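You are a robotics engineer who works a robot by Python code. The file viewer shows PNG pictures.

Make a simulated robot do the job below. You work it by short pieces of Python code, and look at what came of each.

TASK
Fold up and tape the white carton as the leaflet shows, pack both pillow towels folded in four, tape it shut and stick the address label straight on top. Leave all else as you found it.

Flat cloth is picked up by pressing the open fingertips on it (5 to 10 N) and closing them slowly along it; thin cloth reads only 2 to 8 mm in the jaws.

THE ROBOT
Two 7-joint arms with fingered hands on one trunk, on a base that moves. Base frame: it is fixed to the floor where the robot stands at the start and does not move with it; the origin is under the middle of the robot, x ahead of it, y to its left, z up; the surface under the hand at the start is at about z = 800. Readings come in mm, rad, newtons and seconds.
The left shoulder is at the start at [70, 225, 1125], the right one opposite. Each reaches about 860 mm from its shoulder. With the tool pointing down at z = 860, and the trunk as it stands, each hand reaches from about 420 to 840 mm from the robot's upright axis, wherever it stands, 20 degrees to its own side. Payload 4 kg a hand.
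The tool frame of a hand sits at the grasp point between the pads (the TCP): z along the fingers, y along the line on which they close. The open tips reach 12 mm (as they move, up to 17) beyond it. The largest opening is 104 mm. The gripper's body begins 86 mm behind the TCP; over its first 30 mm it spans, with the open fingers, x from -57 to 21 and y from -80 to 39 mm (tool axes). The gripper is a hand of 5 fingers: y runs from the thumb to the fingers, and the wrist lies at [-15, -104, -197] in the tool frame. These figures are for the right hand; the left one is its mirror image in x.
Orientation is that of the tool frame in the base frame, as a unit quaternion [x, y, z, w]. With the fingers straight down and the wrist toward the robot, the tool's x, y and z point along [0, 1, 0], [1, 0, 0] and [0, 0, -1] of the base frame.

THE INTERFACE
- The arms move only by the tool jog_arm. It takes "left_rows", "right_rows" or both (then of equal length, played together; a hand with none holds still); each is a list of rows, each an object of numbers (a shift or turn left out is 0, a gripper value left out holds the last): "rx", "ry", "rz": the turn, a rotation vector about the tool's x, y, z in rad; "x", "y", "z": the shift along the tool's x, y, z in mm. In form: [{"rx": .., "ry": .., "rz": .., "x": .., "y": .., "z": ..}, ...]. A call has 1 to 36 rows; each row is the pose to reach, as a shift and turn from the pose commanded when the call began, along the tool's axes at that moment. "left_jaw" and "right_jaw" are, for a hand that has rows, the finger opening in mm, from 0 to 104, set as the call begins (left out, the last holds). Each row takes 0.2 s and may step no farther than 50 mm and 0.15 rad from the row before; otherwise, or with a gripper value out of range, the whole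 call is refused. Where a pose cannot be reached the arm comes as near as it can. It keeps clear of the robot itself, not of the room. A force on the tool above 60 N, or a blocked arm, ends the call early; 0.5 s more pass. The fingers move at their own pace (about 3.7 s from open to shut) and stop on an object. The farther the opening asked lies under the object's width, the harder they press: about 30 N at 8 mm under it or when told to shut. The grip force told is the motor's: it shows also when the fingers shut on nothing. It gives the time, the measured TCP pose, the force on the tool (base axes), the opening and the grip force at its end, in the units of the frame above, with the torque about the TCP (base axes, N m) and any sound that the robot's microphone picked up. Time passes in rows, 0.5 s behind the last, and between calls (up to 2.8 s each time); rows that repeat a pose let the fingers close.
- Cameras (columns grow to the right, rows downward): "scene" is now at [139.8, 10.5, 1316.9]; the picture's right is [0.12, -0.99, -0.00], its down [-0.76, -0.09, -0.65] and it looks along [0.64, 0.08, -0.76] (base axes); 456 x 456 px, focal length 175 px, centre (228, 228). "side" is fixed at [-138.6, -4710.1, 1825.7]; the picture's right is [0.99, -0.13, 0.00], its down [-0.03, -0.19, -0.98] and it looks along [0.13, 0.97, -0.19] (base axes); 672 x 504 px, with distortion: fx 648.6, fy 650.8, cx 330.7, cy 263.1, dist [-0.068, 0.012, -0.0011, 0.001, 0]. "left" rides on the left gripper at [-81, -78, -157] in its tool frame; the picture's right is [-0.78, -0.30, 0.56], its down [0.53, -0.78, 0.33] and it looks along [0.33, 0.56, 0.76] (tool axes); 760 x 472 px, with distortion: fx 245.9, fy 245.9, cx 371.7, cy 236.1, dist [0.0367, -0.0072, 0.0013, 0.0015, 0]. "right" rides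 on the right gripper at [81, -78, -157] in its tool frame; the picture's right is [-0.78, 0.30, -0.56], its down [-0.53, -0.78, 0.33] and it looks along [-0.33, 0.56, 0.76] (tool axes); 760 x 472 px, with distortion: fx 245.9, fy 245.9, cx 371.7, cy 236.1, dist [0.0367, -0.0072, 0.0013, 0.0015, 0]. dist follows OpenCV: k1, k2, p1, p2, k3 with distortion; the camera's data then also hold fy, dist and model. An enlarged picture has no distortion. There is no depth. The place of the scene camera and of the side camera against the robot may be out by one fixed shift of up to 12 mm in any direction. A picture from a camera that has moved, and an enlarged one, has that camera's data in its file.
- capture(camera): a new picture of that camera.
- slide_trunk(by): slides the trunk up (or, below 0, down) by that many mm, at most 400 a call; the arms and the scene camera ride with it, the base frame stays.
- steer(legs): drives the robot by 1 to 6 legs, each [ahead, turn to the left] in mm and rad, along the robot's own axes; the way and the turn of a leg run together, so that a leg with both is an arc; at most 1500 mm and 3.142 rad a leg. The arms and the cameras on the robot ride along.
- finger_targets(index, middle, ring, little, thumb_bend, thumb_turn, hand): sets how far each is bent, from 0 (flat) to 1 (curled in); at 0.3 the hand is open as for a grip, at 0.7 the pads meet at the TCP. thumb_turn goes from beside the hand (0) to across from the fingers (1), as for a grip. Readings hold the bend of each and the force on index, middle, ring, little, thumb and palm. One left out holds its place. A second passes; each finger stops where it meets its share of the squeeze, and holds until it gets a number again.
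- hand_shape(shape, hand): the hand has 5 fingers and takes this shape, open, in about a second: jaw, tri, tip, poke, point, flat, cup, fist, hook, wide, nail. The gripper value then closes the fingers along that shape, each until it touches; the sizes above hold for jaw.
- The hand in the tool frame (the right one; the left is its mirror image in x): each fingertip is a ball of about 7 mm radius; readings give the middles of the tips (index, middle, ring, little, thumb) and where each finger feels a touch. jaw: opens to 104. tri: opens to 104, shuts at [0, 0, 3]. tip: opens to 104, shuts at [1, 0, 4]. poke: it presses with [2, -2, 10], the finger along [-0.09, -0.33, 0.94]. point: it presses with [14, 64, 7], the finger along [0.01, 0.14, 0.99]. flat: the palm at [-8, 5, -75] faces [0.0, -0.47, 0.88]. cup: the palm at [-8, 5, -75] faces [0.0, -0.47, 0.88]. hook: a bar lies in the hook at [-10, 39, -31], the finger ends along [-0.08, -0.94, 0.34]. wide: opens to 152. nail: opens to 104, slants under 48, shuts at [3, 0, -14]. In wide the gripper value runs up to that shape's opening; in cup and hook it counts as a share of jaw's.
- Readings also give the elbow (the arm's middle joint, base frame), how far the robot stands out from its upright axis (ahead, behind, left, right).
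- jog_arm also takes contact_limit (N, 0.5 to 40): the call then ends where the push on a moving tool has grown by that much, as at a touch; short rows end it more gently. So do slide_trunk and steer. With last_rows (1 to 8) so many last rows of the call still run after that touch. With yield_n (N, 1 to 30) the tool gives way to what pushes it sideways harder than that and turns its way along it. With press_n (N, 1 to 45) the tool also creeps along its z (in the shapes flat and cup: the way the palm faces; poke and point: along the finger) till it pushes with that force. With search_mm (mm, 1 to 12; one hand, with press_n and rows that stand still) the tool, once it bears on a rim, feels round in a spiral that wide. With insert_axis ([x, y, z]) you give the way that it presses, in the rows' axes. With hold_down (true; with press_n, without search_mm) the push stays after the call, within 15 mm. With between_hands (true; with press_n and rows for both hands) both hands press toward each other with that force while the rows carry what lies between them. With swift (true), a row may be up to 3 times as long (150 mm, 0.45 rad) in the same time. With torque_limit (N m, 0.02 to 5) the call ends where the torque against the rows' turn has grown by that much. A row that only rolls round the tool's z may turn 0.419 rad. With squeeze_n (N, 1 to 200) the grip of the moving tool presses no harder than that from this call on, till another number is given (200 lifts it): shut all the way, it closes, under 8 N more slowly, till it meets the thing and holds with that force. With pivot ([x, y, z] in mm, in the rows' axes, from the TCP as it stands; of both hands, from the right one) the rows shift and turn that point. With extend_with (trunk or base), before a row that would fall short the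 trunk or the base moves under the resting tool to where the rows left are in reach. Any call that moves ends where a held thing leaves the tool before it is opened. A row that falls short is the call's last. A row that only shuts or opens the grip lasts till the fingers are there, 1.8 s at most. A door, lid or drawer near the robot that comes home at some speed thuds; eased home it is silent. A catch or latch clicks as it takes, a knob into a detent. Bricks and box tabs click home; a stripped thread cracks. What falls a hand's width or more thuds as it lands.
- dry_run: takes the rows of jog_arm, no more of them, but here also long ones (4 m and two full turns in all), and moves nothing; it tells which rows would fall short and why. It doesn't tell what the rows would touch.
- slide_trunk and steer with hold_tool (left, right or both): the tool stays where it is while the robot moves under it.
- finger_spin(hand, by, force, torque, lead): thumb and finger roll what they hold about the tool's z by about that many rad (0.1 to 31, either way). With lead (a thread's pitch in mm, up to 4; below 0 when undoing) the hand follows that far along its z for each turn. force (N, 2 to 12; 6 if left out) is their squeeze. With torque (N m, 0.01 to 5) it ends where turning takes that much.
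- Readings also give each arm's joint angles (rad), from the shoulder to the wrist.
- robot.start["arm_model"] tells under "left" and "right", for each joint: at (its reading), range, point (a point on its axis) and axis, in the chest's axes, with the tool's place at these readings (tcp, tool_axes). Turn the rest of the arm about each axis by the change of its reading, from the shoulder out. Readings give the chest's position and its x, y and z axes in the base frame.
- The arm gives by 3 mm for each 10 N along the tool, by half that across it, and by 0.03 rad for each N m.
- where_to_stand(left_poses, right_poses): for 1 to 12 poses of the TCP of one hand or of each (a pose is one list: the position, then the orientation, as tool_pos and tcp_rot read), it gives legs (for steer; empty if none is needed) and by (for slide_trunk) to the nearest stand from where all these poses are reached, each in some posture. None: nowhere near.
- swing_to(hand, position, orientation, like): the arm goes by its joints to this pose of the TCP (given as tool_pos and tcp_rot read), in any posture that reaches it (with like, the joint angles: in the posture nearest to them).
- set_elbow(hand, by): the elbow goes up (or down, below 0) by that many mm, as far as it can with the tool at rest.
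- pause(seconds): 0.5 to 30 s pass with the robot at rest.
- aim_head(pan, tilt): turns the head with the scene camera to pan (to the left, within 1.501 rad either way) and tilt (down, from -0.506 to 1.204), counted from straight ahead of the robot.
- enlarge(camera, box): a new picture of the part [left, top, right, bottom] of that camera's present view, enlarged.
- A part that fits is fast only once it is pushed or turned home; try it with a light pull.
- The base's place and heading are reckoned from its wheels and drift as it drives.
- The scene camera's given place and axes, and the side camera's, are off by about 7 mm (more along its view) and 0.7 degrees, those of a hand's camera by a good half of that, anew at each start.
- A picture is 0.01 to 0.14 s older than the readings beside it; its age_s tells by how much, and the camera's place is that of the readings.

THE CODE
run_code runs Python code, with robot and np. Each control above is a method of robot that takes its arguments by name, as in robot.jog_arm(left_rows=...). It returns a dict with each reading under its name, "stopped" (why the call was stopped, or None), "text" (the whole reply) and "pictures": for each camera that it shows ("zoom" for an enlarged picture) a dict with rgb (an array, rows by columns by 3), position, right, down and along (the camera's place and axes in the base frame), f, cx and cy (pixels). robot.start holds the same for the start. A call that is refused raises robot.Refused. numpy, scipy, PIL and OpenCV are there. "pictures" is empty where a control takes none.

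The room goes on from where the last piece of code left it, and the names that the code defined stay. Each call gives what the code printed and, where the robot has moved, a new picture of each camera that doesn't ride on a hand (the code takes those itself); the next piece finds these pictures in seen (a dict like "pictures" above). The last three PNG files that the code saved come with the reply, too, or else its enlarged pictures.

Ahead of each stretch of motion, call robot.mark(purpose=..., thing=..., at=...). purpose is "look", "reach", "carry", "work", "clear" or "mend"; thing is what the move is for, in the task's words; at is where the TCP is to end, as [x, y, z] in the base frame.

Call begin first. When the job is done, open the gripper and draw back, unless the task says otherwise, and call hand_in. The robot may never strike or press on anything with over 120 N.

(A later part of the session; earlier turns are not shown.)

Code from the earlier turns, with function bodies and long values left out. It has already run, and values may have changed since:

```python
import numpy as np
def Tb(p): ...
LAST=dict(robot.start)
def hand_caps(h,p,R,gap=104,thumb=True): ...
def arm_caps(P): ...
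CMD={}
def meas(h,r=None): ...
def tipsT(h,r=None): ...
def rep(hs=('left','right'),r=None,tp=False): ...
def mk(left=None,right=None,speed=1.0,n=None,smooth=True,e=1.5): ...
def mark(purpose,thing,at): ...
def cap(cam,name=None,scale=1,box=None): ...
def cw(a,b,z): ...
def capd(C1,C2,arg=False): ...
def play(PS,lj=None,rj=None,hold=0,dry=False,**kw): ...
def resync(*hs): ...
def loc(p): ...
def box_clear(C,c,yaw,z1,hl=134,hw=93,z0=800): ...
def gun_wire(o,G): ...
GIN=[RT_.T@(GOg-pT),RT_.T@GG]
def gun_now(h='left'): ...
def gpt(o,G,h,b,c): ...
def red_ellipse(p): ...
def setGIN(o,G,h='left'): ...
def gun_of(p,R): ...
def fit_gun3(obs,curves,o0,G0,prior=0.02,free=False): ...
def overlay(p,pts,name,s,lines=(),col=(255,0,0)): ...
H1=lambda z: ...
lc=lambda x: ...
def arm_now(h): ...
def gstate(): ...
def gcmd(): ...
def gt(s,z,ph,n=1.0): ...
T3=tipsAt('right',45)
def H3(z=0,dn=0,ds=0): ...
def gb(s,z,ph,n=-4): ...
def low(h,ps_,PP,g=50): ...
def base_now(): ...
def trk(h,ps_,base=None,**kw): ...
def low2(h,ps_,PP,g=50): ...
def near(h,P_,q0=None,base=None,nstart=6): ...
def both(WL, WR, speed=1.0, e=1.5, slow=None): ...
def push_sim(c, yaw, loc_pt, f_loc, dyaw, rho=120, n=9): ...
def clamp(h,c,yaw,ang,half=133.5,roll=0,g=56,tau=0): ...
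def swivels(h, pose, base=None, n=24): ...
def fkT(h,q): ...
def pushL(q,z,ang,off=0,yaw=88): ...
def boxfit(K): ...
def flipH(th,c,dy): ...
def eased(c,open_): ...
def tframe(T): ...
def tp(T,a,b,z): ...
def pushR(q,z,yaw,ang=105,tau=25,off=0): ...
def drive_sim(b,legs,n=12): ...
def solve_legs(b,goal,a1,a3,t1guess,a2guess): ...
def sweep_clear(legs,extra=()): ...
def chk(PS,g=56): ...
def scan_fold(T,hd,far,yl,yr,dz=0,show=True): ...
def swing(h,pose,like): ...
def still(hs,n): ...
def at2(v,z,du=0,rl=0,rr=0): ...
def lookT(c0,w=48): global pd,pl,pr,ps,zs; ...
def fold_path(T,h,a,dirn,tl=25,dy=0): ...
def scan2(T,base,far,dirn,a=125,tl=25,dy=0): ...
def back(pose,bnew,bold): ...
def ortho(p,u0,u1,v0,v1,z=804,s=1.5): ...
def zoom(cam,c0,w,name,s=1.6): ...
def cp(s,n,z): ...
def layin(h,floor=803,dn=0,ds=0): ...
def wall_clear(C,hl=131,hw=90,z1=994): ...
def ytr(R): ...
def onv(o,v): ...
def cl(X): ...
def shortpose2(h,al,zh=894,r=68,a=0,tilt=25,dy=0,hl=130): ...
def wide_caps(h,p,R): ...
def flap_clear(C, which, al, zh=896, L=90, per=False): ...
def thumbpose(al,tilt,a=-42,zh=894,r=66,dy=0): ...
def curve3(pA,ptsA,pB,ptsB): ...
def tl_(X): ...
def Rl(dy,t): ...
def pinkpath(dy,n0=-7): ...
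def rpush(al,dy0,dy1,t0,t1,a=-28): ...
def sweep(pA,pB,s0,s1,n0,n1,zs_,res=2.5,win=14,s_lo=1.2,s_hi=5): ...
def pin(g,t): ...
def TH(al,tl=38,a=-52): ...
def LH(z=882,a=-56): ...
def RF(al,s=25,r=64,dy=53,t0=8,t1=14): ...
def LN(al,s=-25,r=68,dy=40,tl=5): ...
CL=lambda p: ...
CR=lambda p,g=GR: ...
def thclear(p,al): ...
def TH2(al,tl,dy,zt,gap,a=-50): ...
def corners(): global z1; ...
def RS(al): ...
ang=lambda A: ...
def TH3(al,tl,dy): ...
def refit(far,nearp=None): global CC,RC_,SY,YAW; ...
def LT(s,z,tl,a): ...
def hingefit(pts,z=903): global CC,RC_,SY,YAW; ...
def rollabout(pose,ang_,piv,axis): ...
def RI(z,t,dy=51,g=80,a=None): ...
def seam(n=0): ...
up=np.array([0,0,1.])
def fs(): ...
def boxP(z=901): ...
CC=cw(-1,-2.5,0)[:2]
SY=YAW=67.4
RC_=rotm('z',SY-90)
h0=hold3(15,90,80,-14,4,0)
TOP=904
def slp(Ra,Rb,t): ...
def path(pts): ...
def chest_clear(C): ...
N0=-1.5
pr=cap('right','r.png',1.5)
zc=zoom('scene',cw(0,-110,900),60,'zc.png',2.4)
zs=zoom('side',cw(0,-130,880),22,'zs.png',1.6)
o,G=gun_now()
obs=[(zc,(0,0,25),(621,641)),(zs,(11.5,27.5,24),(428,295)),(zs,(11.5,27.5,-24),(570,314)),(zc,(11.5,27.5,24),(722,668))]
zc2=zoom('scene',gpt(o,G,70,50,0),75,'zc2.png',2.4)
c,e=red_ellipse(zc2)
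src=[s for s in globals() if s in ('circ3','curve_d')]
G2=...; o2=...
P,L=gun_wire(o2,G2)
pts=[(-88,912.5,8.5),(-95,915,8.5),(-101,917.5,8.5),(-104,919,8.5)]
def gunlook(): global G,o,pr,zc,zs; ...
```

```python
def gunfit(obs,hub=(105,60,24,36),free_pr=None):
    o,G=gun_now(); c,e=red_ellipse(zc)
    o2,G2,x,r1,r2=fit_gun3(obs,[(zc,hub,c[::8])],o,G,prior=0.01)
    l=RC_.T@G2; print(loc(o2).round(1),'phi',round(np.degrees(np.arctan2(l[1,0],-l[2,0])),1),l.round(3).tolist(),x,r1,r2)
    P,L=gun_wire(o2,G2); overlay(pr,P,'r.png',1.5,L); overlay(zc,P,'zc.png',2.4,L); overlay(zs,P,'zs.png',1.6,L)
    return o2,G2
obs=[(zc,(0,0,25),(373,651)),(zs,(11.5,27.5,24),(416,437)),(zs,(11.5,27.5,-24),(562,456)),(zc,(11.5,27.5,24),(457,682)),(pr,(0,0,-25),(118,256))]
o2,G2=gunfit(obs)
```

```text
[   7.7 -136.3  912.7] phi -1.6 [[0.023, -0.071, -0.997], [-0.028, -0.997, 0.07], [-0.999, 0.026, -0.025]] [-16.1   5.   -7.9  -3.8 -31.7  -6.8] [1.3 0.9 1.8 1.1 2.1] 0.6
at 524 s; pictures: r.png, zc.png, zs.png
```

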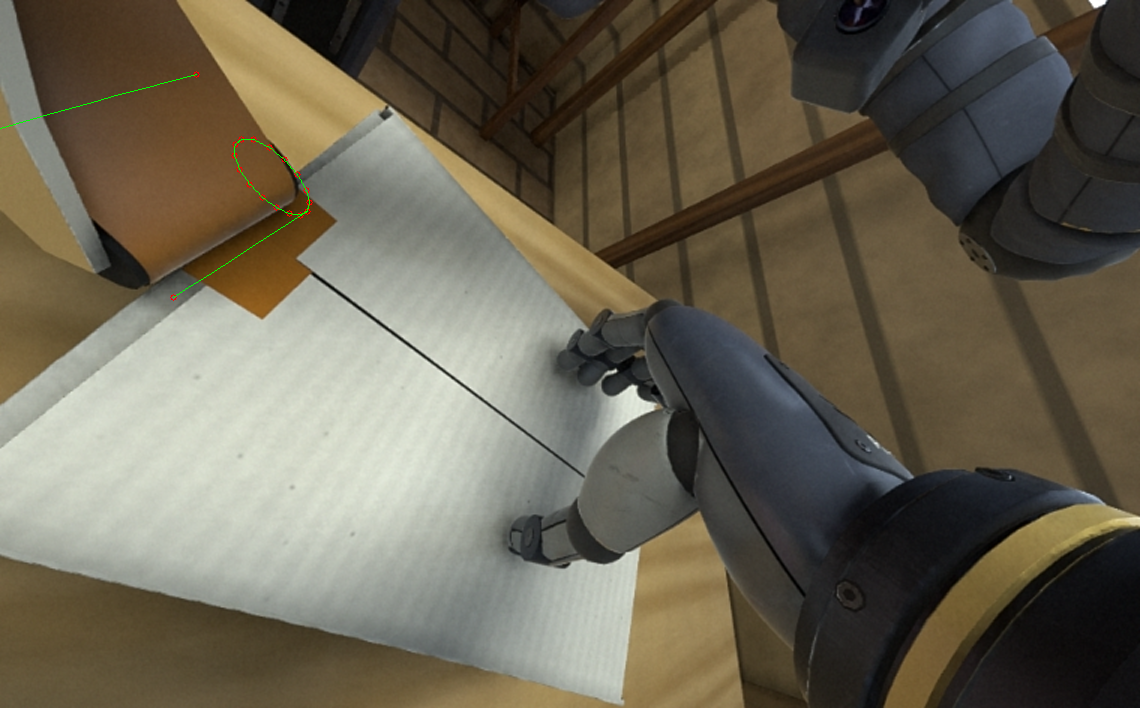

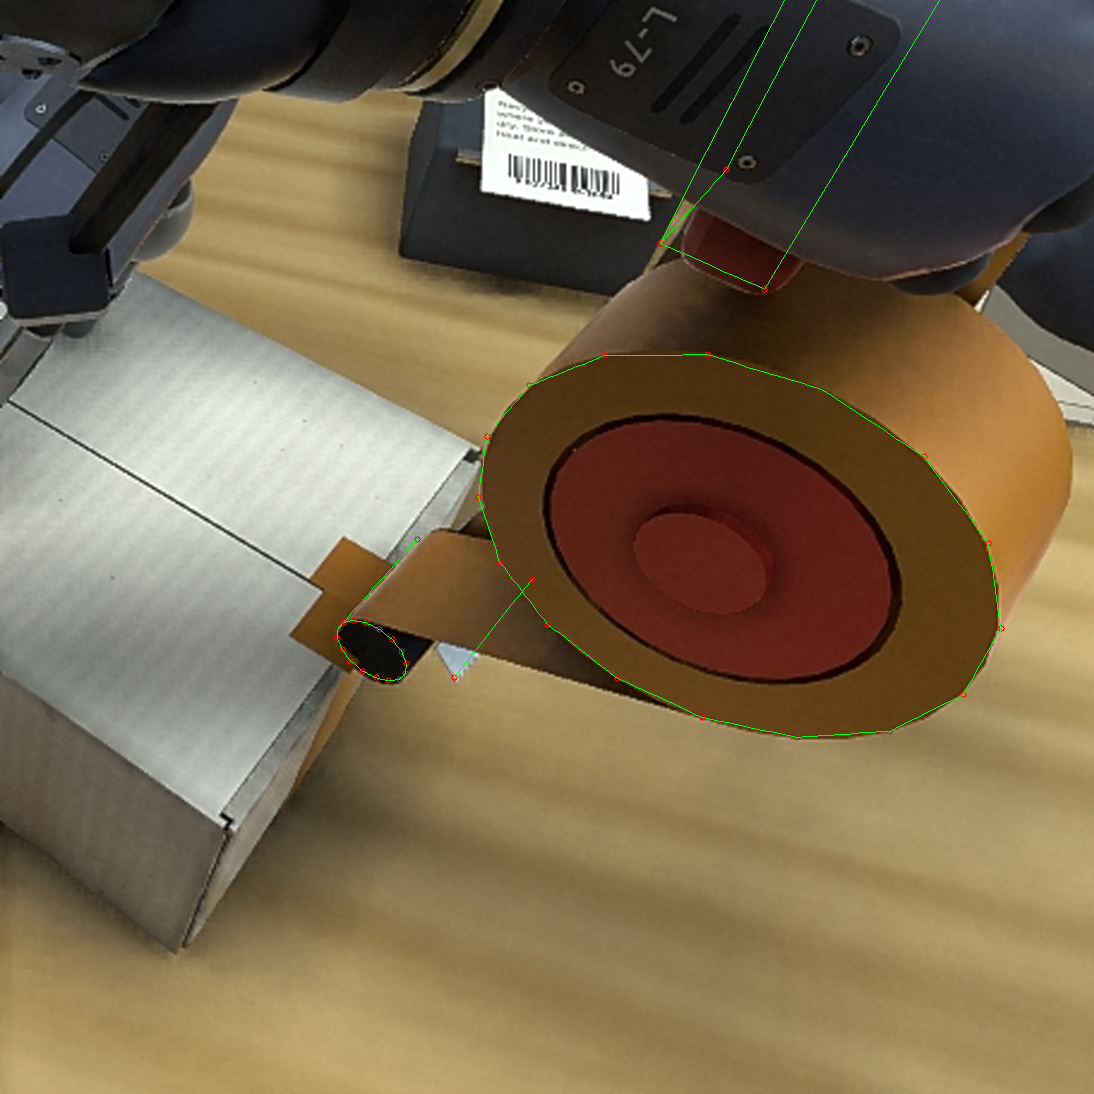

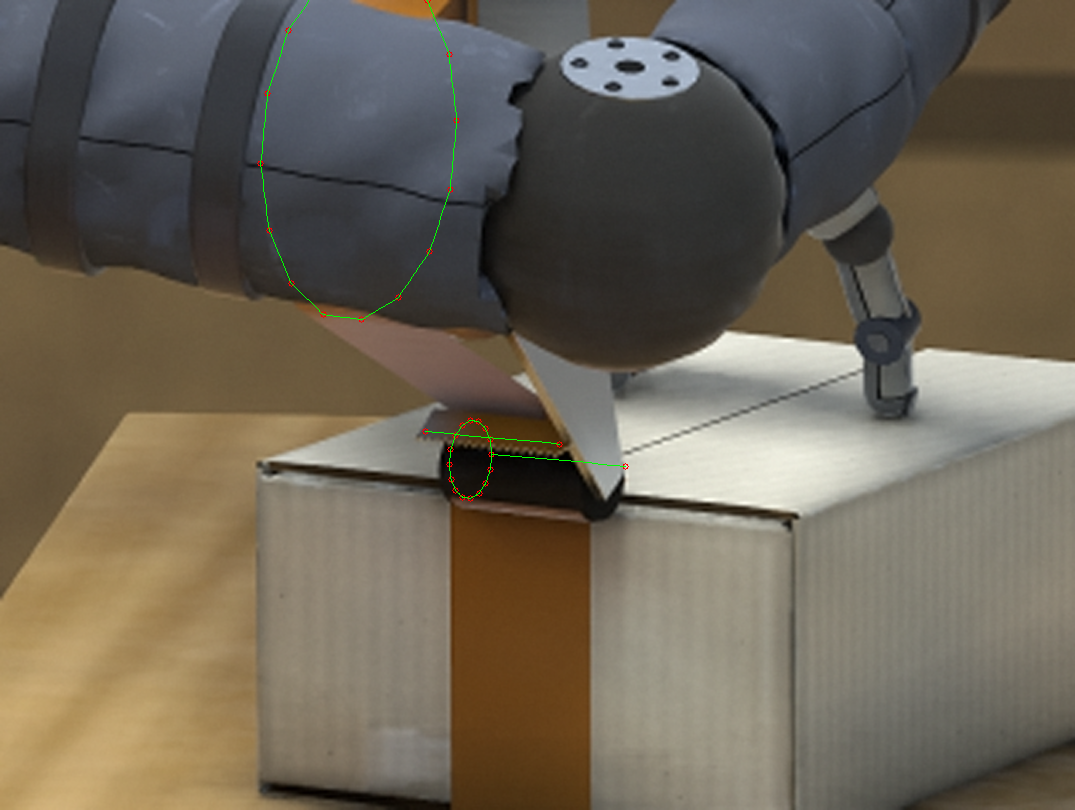

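```python
GIN_before=[GIN[0].copy(),GIN[1].copy()]
setGIN(cw(6,-138.5,911.5),G2)
print(gcmd())
rc=hand_caps('right',*meas('right'),80)+arm_now('right')
for ph in (-2,2,6,10):
    X=[gt(s,TOP+12,ph,0) for s in (-120,-100,-85,-70,-55)]
    Q,E,PP,m=near('left',X,LAST['left_joint angles'])
    print(ph,E.max().round(1),round(m,2),[(round(d),int(ij[0]),int(ij[1])) for d,ij in (capd(lc(x)+arm_caps(P),rc,True) for x,P in zip(X,PP))],Q[-1].round(2).tolist())
```

```text
(array([   5.2, -136.9,  910.7]), np.float64(-1.2))
-2 0.0 0.48 [(24, 27, 24), (20, 27, 24), (16, 27, 24), (13, 27, 24), (10, 27, 24)] [2.16, 0.44, -1.91, 2.01, 1.32, 0.1, -0.99]
2 0.0 0.49 [(26, 27, 24), (21, 27, 24), (18, 27, 24), (15, 27, 24), (12, 27, 24)] [1.98, 0.44, -1.69, 2.01, 1.52, -0.15, -1.3]
6 0.0 0.49 [(27, 27, 24), (23, 27, 24), (20, 27, 24), (17, 27, 24), (14, 27, 24)] [1.93, 0.4, -1.6, 2.02, 1.39, -0.28, -1.24]
10 0.0 0.49 [(28, 27, 24), (23, 27, 24), (20, 27, 24), (17, 27, 24), (14, 27, 24)] [1.91, 0.36, -1.56, 2.02, 1.32, -0.38, -1.21]
at 524 s; pictures: none, as the robot has not moved
```

```python
pts=[(-135,914,-1,4.5),(-130,917,-1,3.5),(-123,916.5,-.5,2.5),(-117,913.5,0,1.5),(-111,911.5,0,.5),(-103,910.5,.5,0),(-94,910.5,1,0),(-85,910.5,1.5,0),(-76,910.5,2,0),(-70,910.5,2,0)]
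mark('work','tape gun',gt(-70,910.5,2,0)[0])
play({'left':[gt(*p) for p in pts]},hold=1); gstate()
gunlook()
P,L=gun_wire(o,G); overlay(pr,P,'r.png',1.5,L); overlay(zc,P,'zc.png',2.4,L); overlay(zs,P,'zs.png',1.6,L)
```

```text
roller [ -1.7 -69.1 915.5] phi 2.5 dF [-0.1 -2.4  7.5] dM [0.29, 0.25, 0.27] | right F [ 2.7 -3.9 20. ] [9.6, 0.0, 0.0, 0.0, 10.2, 0.0] stopped None
   ff [22.0, 32.3, 12.7, 11.9, 27.0, 67.2] q [2.0, 0.4, -1.69, 2.02, 1.29, -0.17, -1.05] ['heard: rip']
at 527 s; pictures: scene, side, r.png, zc.png, zs.png
```

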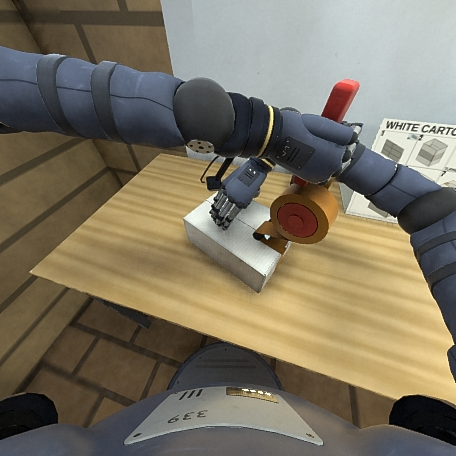

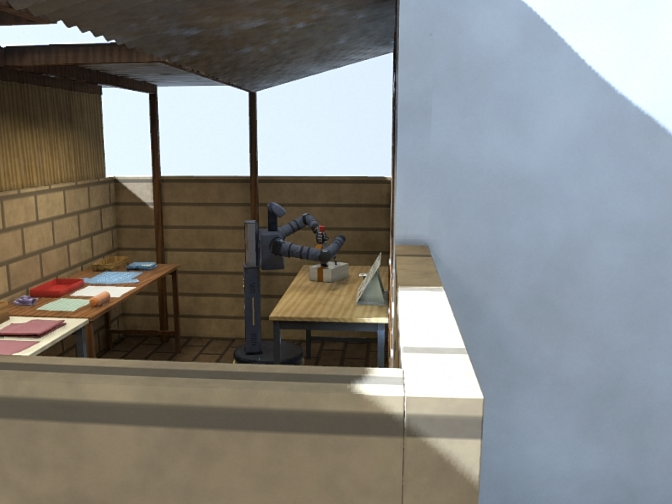

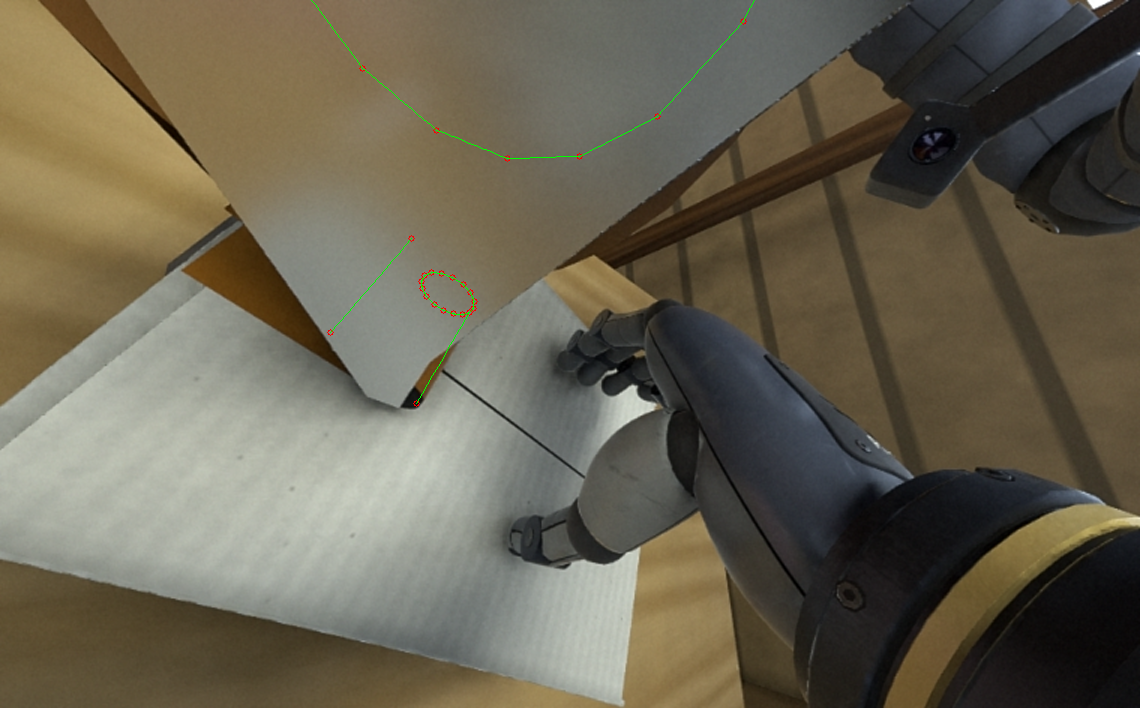

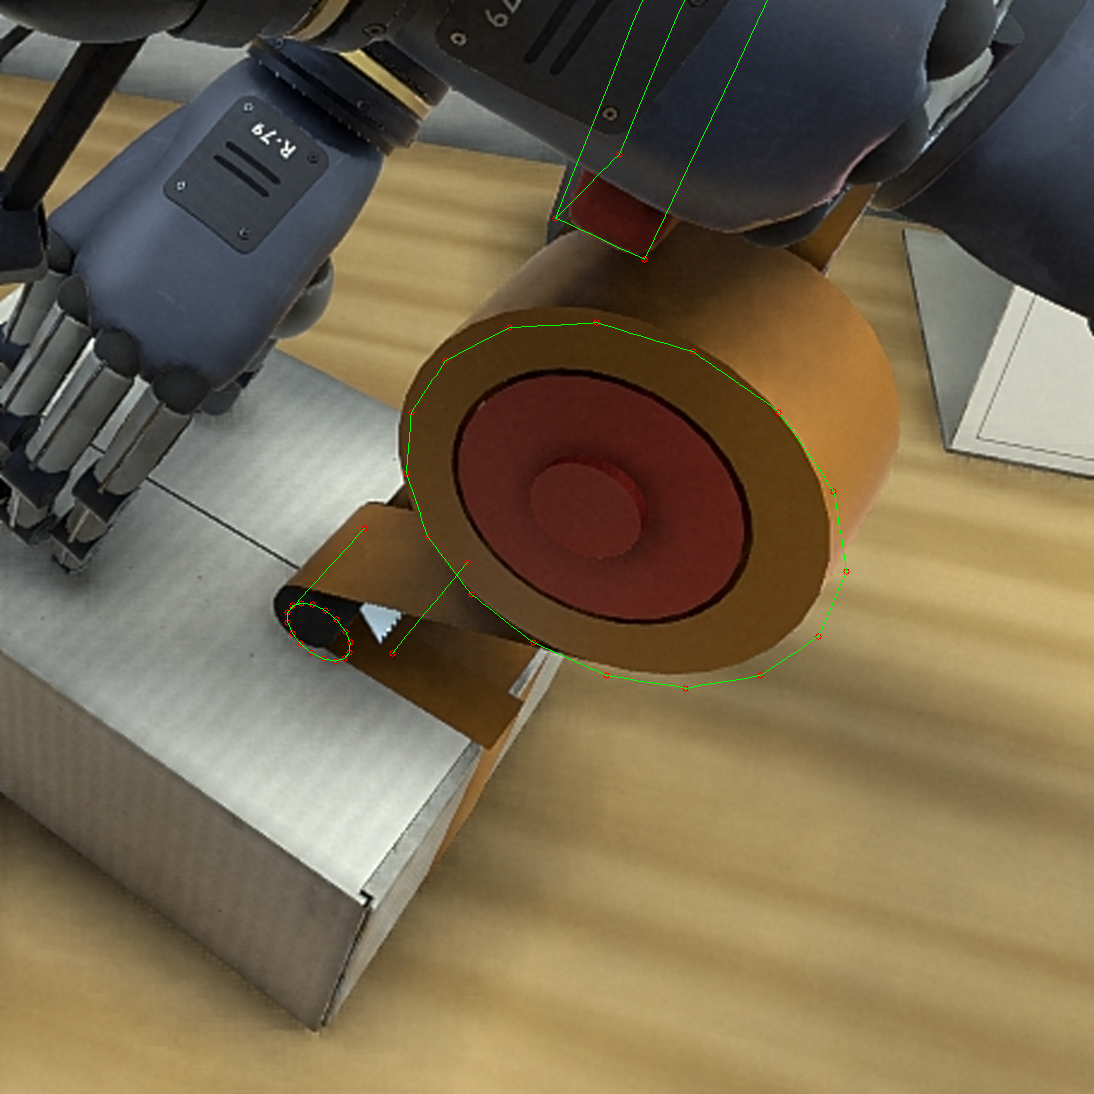

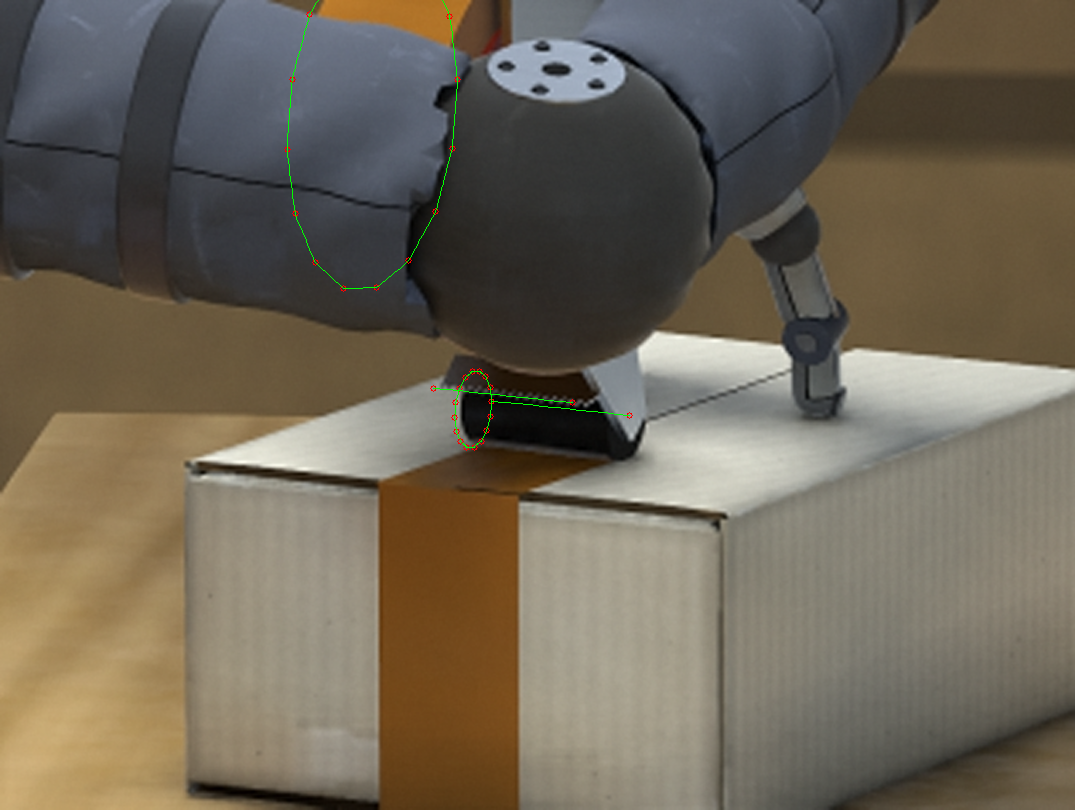

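```python
print(T3.round(1).tolist())
pR,RR=meas('right')
lcaps=lc(meas('left'))+arm_now('left')
a_=RC_@[1,0,0]; s_=RC_@[0,1,0]
h3=H3(0,0,0)
W=[(pR+up*22+a_*3,RR),(pR+up*34+a_*55-s_*5,slp(RR,h3[1],0.15)),(cw(108,-55,950),slp(RR,h3[1],0.6)),H3(26,10,-8),H3(4,2,-5)]
PS=mk(None,W,speed=0.8)
Q,E,PP,m=near('right',PS['right'],LAST['right_joint angles']); print(E.max(),m)
for k,(x,P) in enumerate(zip(PS['right'],PP)):
    g=max(45,80-28*0.2*k); C=hand_caps('right',*x,g)+arm_caps(P); d,ij=capd(C,lcaps,True)
    print(k,loc(x[0]).round(),'box',round(box_clear(C,CC,SY,TOP,132,92)),'left',round(d),tuple(map(int,ij)),Q[k].round(2).tolist(),P[3].round())
print([loc(h3[0]+h3[1]@t).round().tolist() for t in T3])
play(PS,dry=True);
```

```text
[[6.0, 29.5, 3.8], [-11.0, 29.5, 4.0], [-27.5, 30.1, 0.4], [-43.0, 32.3, -12.4], [0.0, -30.1, 3.0]]
0.011510803421033092 0.4428254255634978
0 [ -1.  20. 923.] box 8 left 12 (24, 27) [1.41, 0.49, -1.22, 1.58, 2.05, -1.5, -1.43] [ 435. -262. 1035.]
1 [ 14.  17. 944.] box 28 left 21 (24, 27) [1.43, 0.52, -1.19, 1.55, 2.08, -1.51, -1.41] [ 435. -270. 1041.]
2 [ 48.  15. 949.] box 31 left 45 (2, 27) [1.42, 0.55, -1.15, 1.47, 2.1, -1.53, -1.42] [ 432. -280. 1040.]
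3 [ 64.   4. 950.] box 32 left 50 (7, 8) [1.39, 0.61, -1.12, 1.49, 2.11, -1.5, -1.37] [ 427. -300. 1033.]
4 [ 78.  -9. 950.] box 34 left 47 (7, 8) [1.35, 0.67, -1.08, 1.51, 2.11, -1.47, -1.32] [ 419. -320. 1026.]
5 [ 90. -24. 950.] box 38 left 46 (7, 8) [1.3, 0.74, -1.03, 1.55, 2.12, -1.44, -1.27] [ 409. -341. 1018.]
6 [ 99. -38. 950.] box 41 left 47 (7, 8) [1.25, 0.8, -0.98, 1.58, 2.12, -1.4, -1.21] [ 398. -361. 1011.]
7 [107. -52. 950.] box 43 left 50 (7, 8) [1.2, 0.86, -0.93, 1.63, 2.12, -1.36, -1.15] [ 386. -379. 1004.]
8 [109. -67. 949.] box 43 left 51 (7, 8) [1.13, 0.93, -0.88, 1.69, 2.12, -1.3, -1.07] [ 371. -400.  999.]
9 [105. -86. 947.] box 35 left 44 (6, 8) [1.05, 1.01, -0.82, 1.78, 2.13, -1.23, -1.0] [ 349. -424.  994.]
10 [  95. -106.  942.] box 23 left 34 (6, 7) [0.94, 1.11, -0.75, 1.89, 2.14, -1.13, -0.93] [ 324. -450.  994.]
11 [  84. -120.  934.] box 13 left 25 (6, 7) [0.82, 1.2, -0.69, 1.99, 2.14, -1.01, -0.86] [ 298. -471.  998.]
12 [  73. -124.  917.] box 9 left 21 (6, 7) [0.71, 1.25, -0.66, 2.06, 2.11, -0.91, -0.83] [ 282. -482.  999.]
13 [  69. -122.  906.] box 4 left 20 (7, 6) [0.66, 1.23, -0.64, 2.07, 2.08, -0.9, -0.83] [ 281. -480.  991.]
[[50.0, -94.0, 911.0], [66.0, -87.0, 911.0], [81.0, -81.0, 915.0], [97.0, -78.0, 927.0], [78.0, -141.0, 887.0]]
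dry 14 rows: every row is in reach
at 527 s; pictures: scene, side
```

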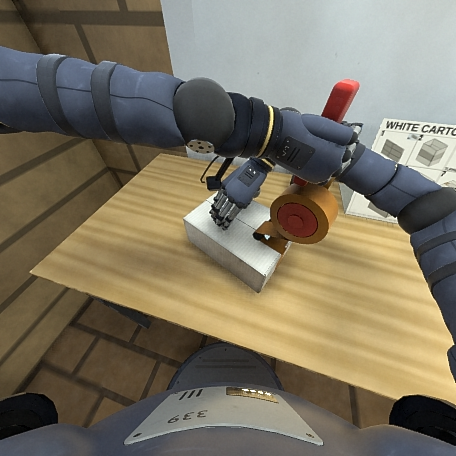

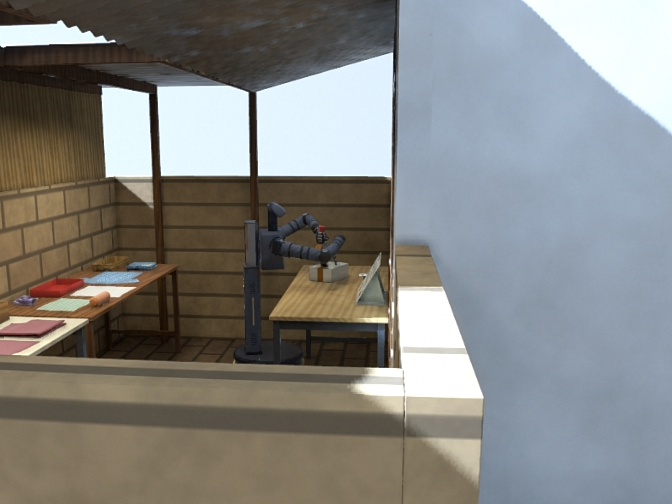

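```python
mark('reach','white carton',h3[0])
CMD['right']=(pR-0.3*Tb(LAST['right_contact_force']),h0[1])
play({'right':[(pR+up*8+a_*3,h0[1]),(pR+up*22+a_*16,h0[1])]},rj=84); rep(('right',)); resync('right')
if not LAST['stopped']:
    PS=mk(None,W[1:],speed=0.8); play(PS,rj=45); rep(('right',))
    print([loc(t).round().tolist() for t in tipsT('right')])
gstate()
pr=cap('right','r.png',1.5); zs=zoom('side',cw(0,-60,880),36,'zs.png',1.6)
```

```text
t 528.1 stopped: None chest z 1077.3 {'heard': 'rip'}
  right tcp [455.5  89.3 932.1] err [ 2.8 -0.7 -5.3] aerr 0.005 F [ 1.1 -1.5 -0.3] M [0.18, 0.32, -0.06] gap 82.7 grip 0.1 ff [0.0, 0.0, 0.0, 0.0, 0.0, 0.0]
    q [1.43, 0.5, -1.22, 1.54, 2.07, -1.53, -1.47] elb [ 437. -264. 1042.]
  >> right joints allow a turn about the tool's z of: [0.873, -1.047]
  >> heard: rip
  >> stops so far: 1, the hardest at 68 N
t 531.3 stopped: None chest z 1077.9 {}
  right tcp [451.3 -60.8 905.7] err [ 0.8  0.5 -0.5] aerr 0.007 F [ 3.5 -1.5  1.1] M [0.07, 0.36, 0.23] gap 45.1 grip 0.1 ff [0.1, 0.0, 0.0, 0.1, 0.0, 0.0]
    q [1.0, 1.33, -1.05, 2.08, 2.23, -0.77, -0.95] elb [ 285. -488. 1034.]
  >> right joints allow a turn about the tool's z of: [0.349, -2.618]
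  >> stops so far: 1, the hardest at 68 N
[[53.0, -99.0, 914.0], [68.0, -92.0, 915.0], [84.0, -86.0, 919.0], [99.0, -82.0, 930.0], [81.0, -146.0, 890.0]]
roller [  1.5 -65.1 915.1] phi 2.8 dF [-0.5  1.  -1.1] dM [-0.08, -0.14, 0.02] | right F [ 3.8 -0.1  1.1] [0.1, 0.0, 0.0, 0.1, 0.0, 0.0] stopped None
   ff [21.6, 32.0, 12.9, 12.1, 25.7, 66.2] q [1.99, 0.4, -1.68, 2.02, 1.27, -0.18, -1.05] []
at 531 s; pictures: scene, side, r.png, zs.png
```

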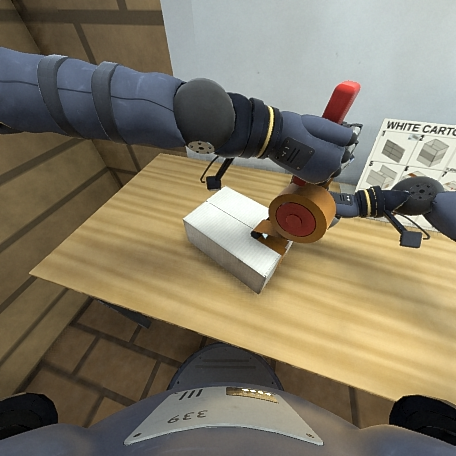

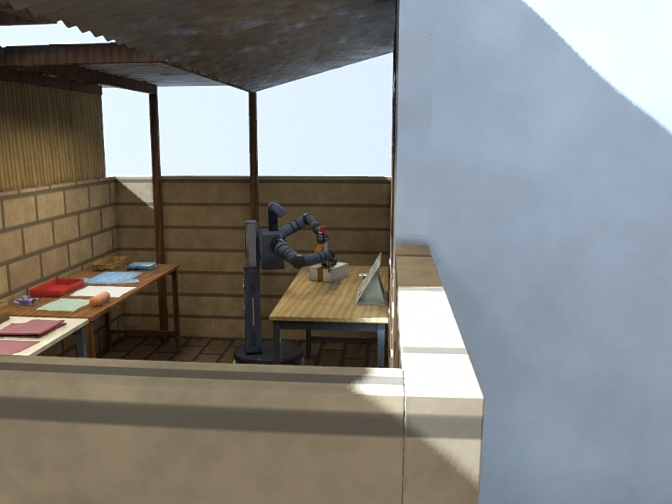

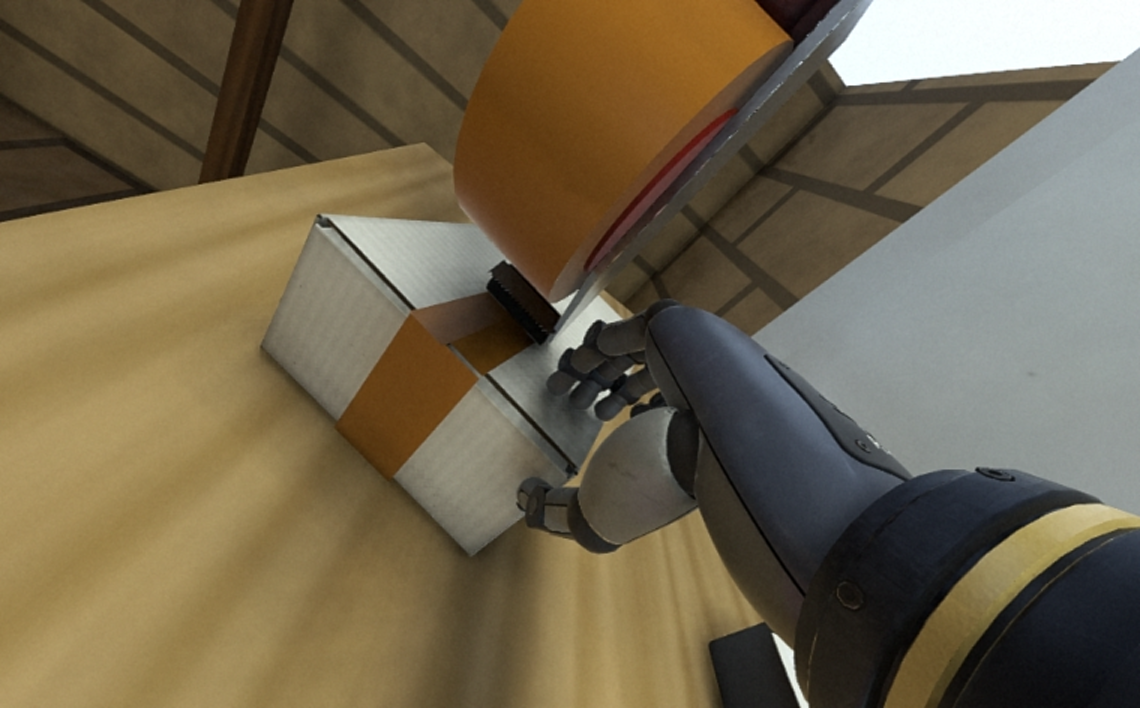

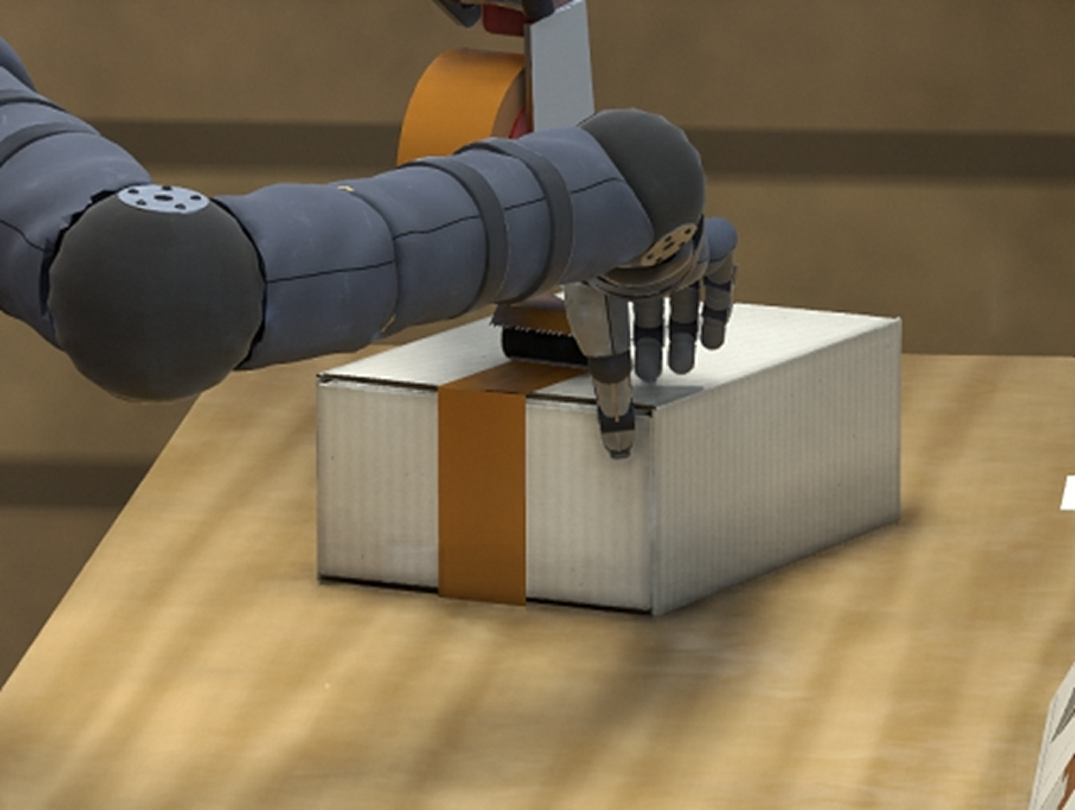

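```python
mark('work','white carton',H3(0,0,1)[0])
resync('left')
play({'right':[H3(3,1,-2),H3(2,0,0.5)]+[H3(2,0,1)]*4},press_n=14,hold_down=True); rep(('right',))
print([loc(t).round().tolist() for t in tipsT('right')]); gstate(); print(gcmd())
rc=hand_caps('right',*meas('right'),45)+arm_now('right')
X=[gt(s,TOP+z,ph,0) for s,z,ph in ((-60,12,2),(-30,12,1),(0,12,-2),(40,12,-5),(80,12,-8),(120,12,-12),(140,12,-24),(152,8,-38),(150,-10,-52),(144,-30,-52),(144,-53,-52),(138,-53,-42),(185,-30,-35))]
Q,E,PP,m=near('left',X,LAST['left_joint angles']); print(E.round(1),m)
for x,P,q in zip(X,PP,Q): print(loc(gun_of(*x)[0]).round(),x[0].round(),round(capd(lc(x)+arm_caps(P),rc)),round(box_clear(lc(x)[2:]+arm_caps(P),CC,SY,TOP)),q.round(2).tolist(),P[3].round(),P[5].round())
play({'left':X},dry=True);
```

```text
t 533.0 stopped: None chest z 1077.9 {}
  right tcp [451.3 -52.6 902.2] err [ 0.7 -2.   3.5] aerr 0.018 F [ 2.4 -6.6 11.6] M [0.05, 0.14, 0.12] gap 45.1 grip 0.1 ff [0.0, 9.7, 0.0, 0.0, 0.5, 0.0]
    q [0.99, 1.3, -1.06, 2.08, 2.21, -0.74, -0.93] elb [ 290. -484. 1029.]
  >> right joints allow a turn about the tool's z of: [0.349, -2.618]
  >> stops so far: 1, the hardest at 68 N
[[50.0, -91.0, 911.0], [66.0, -84.0, 912.0], [81.0, -79.0, 916.0], [96.0, -75.0, 927.0], [78.0, -138.0, 886.0]]
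roller [  0.7 -66.2 915.5] phi 2.9 dF [-1.4  2.  -1.5] dM [-0.14, -0.23, -0.04] | right F [ 4.8 -5.2 11.6] [0.0, 9.7, 0.0, 0.0, 0.5, 0.0] stopped None
   ff [21.5, 31.9, 12.9, 12.0, 25.7, 66.2] q [1.99, 0.4, -1.68, 2.02, 1.27, -0.18, -1.04] []
(array([  1.5, -65.1, 915.1]), np.float64(2.8))
[0.  0.1 0.1 0.1 0.1 0.1 0.  0.  0.  0.  0.  0.  0. ] 0.3991601070405908
[  0. -60. 916.] [ 452.  -55. 1115.] 15 59 [2.02, 0.43, -1.73, 2.02, 1.37, -0.12, -1.13] [ 222.  414. 1211.] [ 337.  128. 1175.]
[  0. -30. 916.] [ 465.  -24. 1116.] 15 60 [2.28, 0.42, -2.05, 2.0, 1.27, 0.2, -0.91] [ 185.  403. 1273.] [ 350.  160. 1174.]
[  0.   0. 916.] [ 481.   14. 1118.] 26 63 [2.29, 0.49, -2.13, 1.96, 1.05, 0.32, -0.69] [ 172.  421. 1267.] [ 367.  200. 1170.]
[  0.  40. 916.] [ 500.   60. 1120.] 50 66 [2.26, 0.57, -2.17, 1.88, 0.82, 0.45, -0.49] [ 162.  444. 1251.] [ 388.  249. 1165.]
[  0.  80. 916.] [ 519.  107. 1122.] 87 69 [2.18, 0.65, -2.15, 1.78, 0.63, 0.56, -0.32] [ 156.  466. 1226.] [ 408.  298. 1159.]
[  0. 120. 916.] [ 540.  158. 1123.] 128 72 [2.08, 0.72, -2.07, 1.64, 0.47, 0.7, -0.18] [ 153.  484. 1195.] [ 430.  350. 1151.]
[  0. 140. 916.] [ 565.  216. 1119.] 168 79 [1.88, 0.77, -1.94, 1.45, 0.45, 0.88, -0.07] [ 158.  497. 1148.] [ 455.  411. 1119.]
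[ -0. 152. 912.] [ 588.  271. 1100.] 204 80 [1.68, 0.76, -1.8, 1.24, 0.51, 1.06, 0.03] [ 170.  497. 1101.] [ 477.  462. 1066.]
[ -0. 150. 894.] [ 603.  309. 1056.] 215 66 [1.47, 0.71, -1.69, 1.05, 0.59, 1.2, 0.1] [ 183.  488. 1050.] [488. 489. 991.]
[ -0. 144. 874.] [ 601.  303. 1036.] 213 46 [1.41, 0.71, -1.63, 1.06, 0.55, 1.19, 0.08] [ 181.  487. 1034.] [485. 484. 971.]
[ -0. 144. 851.] [ 601.  303. 1013.] 213 26 [1.34, 0.69, -1.58, 1.03, 0.5, 1.21, 0.07] [ 183.  482. 1017.] [485. 484. 948.]
[  0. 138. 851.] [ 587.  270. 1033.] 188 19 [1.4, 0.75, -1.57, 1.21, 0.38, 1.07, 0.02] [ 170.  495. 1036.] [475. 459. 990.]
[ -0. 185. 874.] [ 597.  292. 1066.] 221 54 [1.49, 0.74, -1.56, 1.11, 0.25, 1.12, 0.11] [ 176.  493. 1059.] [ 486.  485. 1040.]
dry 13 rows: every row is in reach
at 533 s; pictures: scene, side
```

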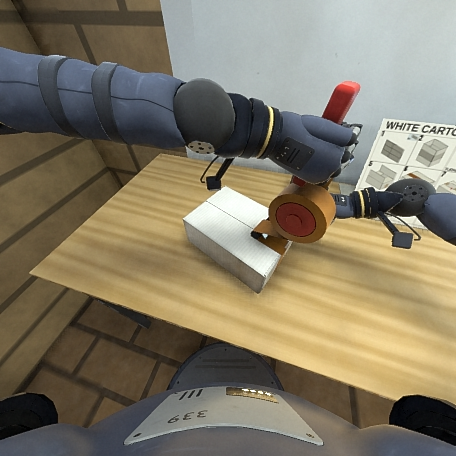

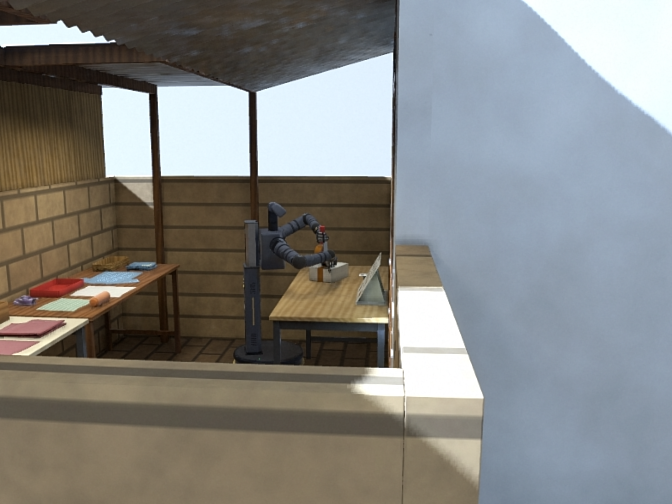

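```python
for x,P in zip(X[8:],PP[8:]): print('lowest',[round(min(a[2],b[2])-r) for a,b,r in lc(x)[:14]+arm_caps(P)])
ss=[-66,-63,-57]+list(np.linspace(-48,112,16))+[118,121]
zz=[912.5,910.3]+[910]*(len(ss)-2)
pts=[(s,z,np.interp(s,[-66,0,120],[2.8,-2,-12]),np.interp(s,[-66,-50],[0.5,-0.5])) for s,z in zip(ss,zz)]
mark('work','tape gun',gt(*pts[-1])[0])
play({'left':[gt(*p) for p in pts]}); gstate()
gunlook(); pl=cap('left','r.png',1.5)
P,L=gun_wire(o,G); overlay(pl,P,'r.png',1.5,L); overlay(zc,P,'zc.png',2.4,L); overlay(zs,P,'zs.png',1.6,L)
```

```text
lowest [1008, 882, 1008, 1022, 1014, 990, 964, 950, 958, 982, 949, 974, 899, 915, 992, 943]
lowest [988, 862, 988, 1002, 994, 970, 944, 930, 938, 962, 929, 954, 879, 895, 976, 923]
lowest [965, 839, 965, 979, 971, 947, 921, 907, 915, 939, 906, 931, 856, 872, 959, 900]
lowest [984, 839, 976, 985, 973, 947, 922, 913, 925, 951, 948, 967, 884, 900, 978, 942]
lowest [1017, 862, 1004, 1010, 995, 968, 945, 939, 954, 981, 998, 1012, 926, 942, 1001, 992]
roller [ -7.8 110.7 916.5] phi -13.4 dF [-0.4 -2.4 23.8] dM [-0.25, 1.19, 0.15] | right F [ 5.9 -2.  12.9] [0.1, 11.0, 0.0, 0.0, 2.9, 0.0] stopped None
   ff [22.0, 32.1, 12.1, 10.9, 22.7, 75.8] q [2.18, 0.67, -2.24, 1.65, 0.66, 0.75, -0.28] ['heard: rip, rip, rip']
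at 538 s; pictures: scene, side, r.png, zc.png, zs.png
```

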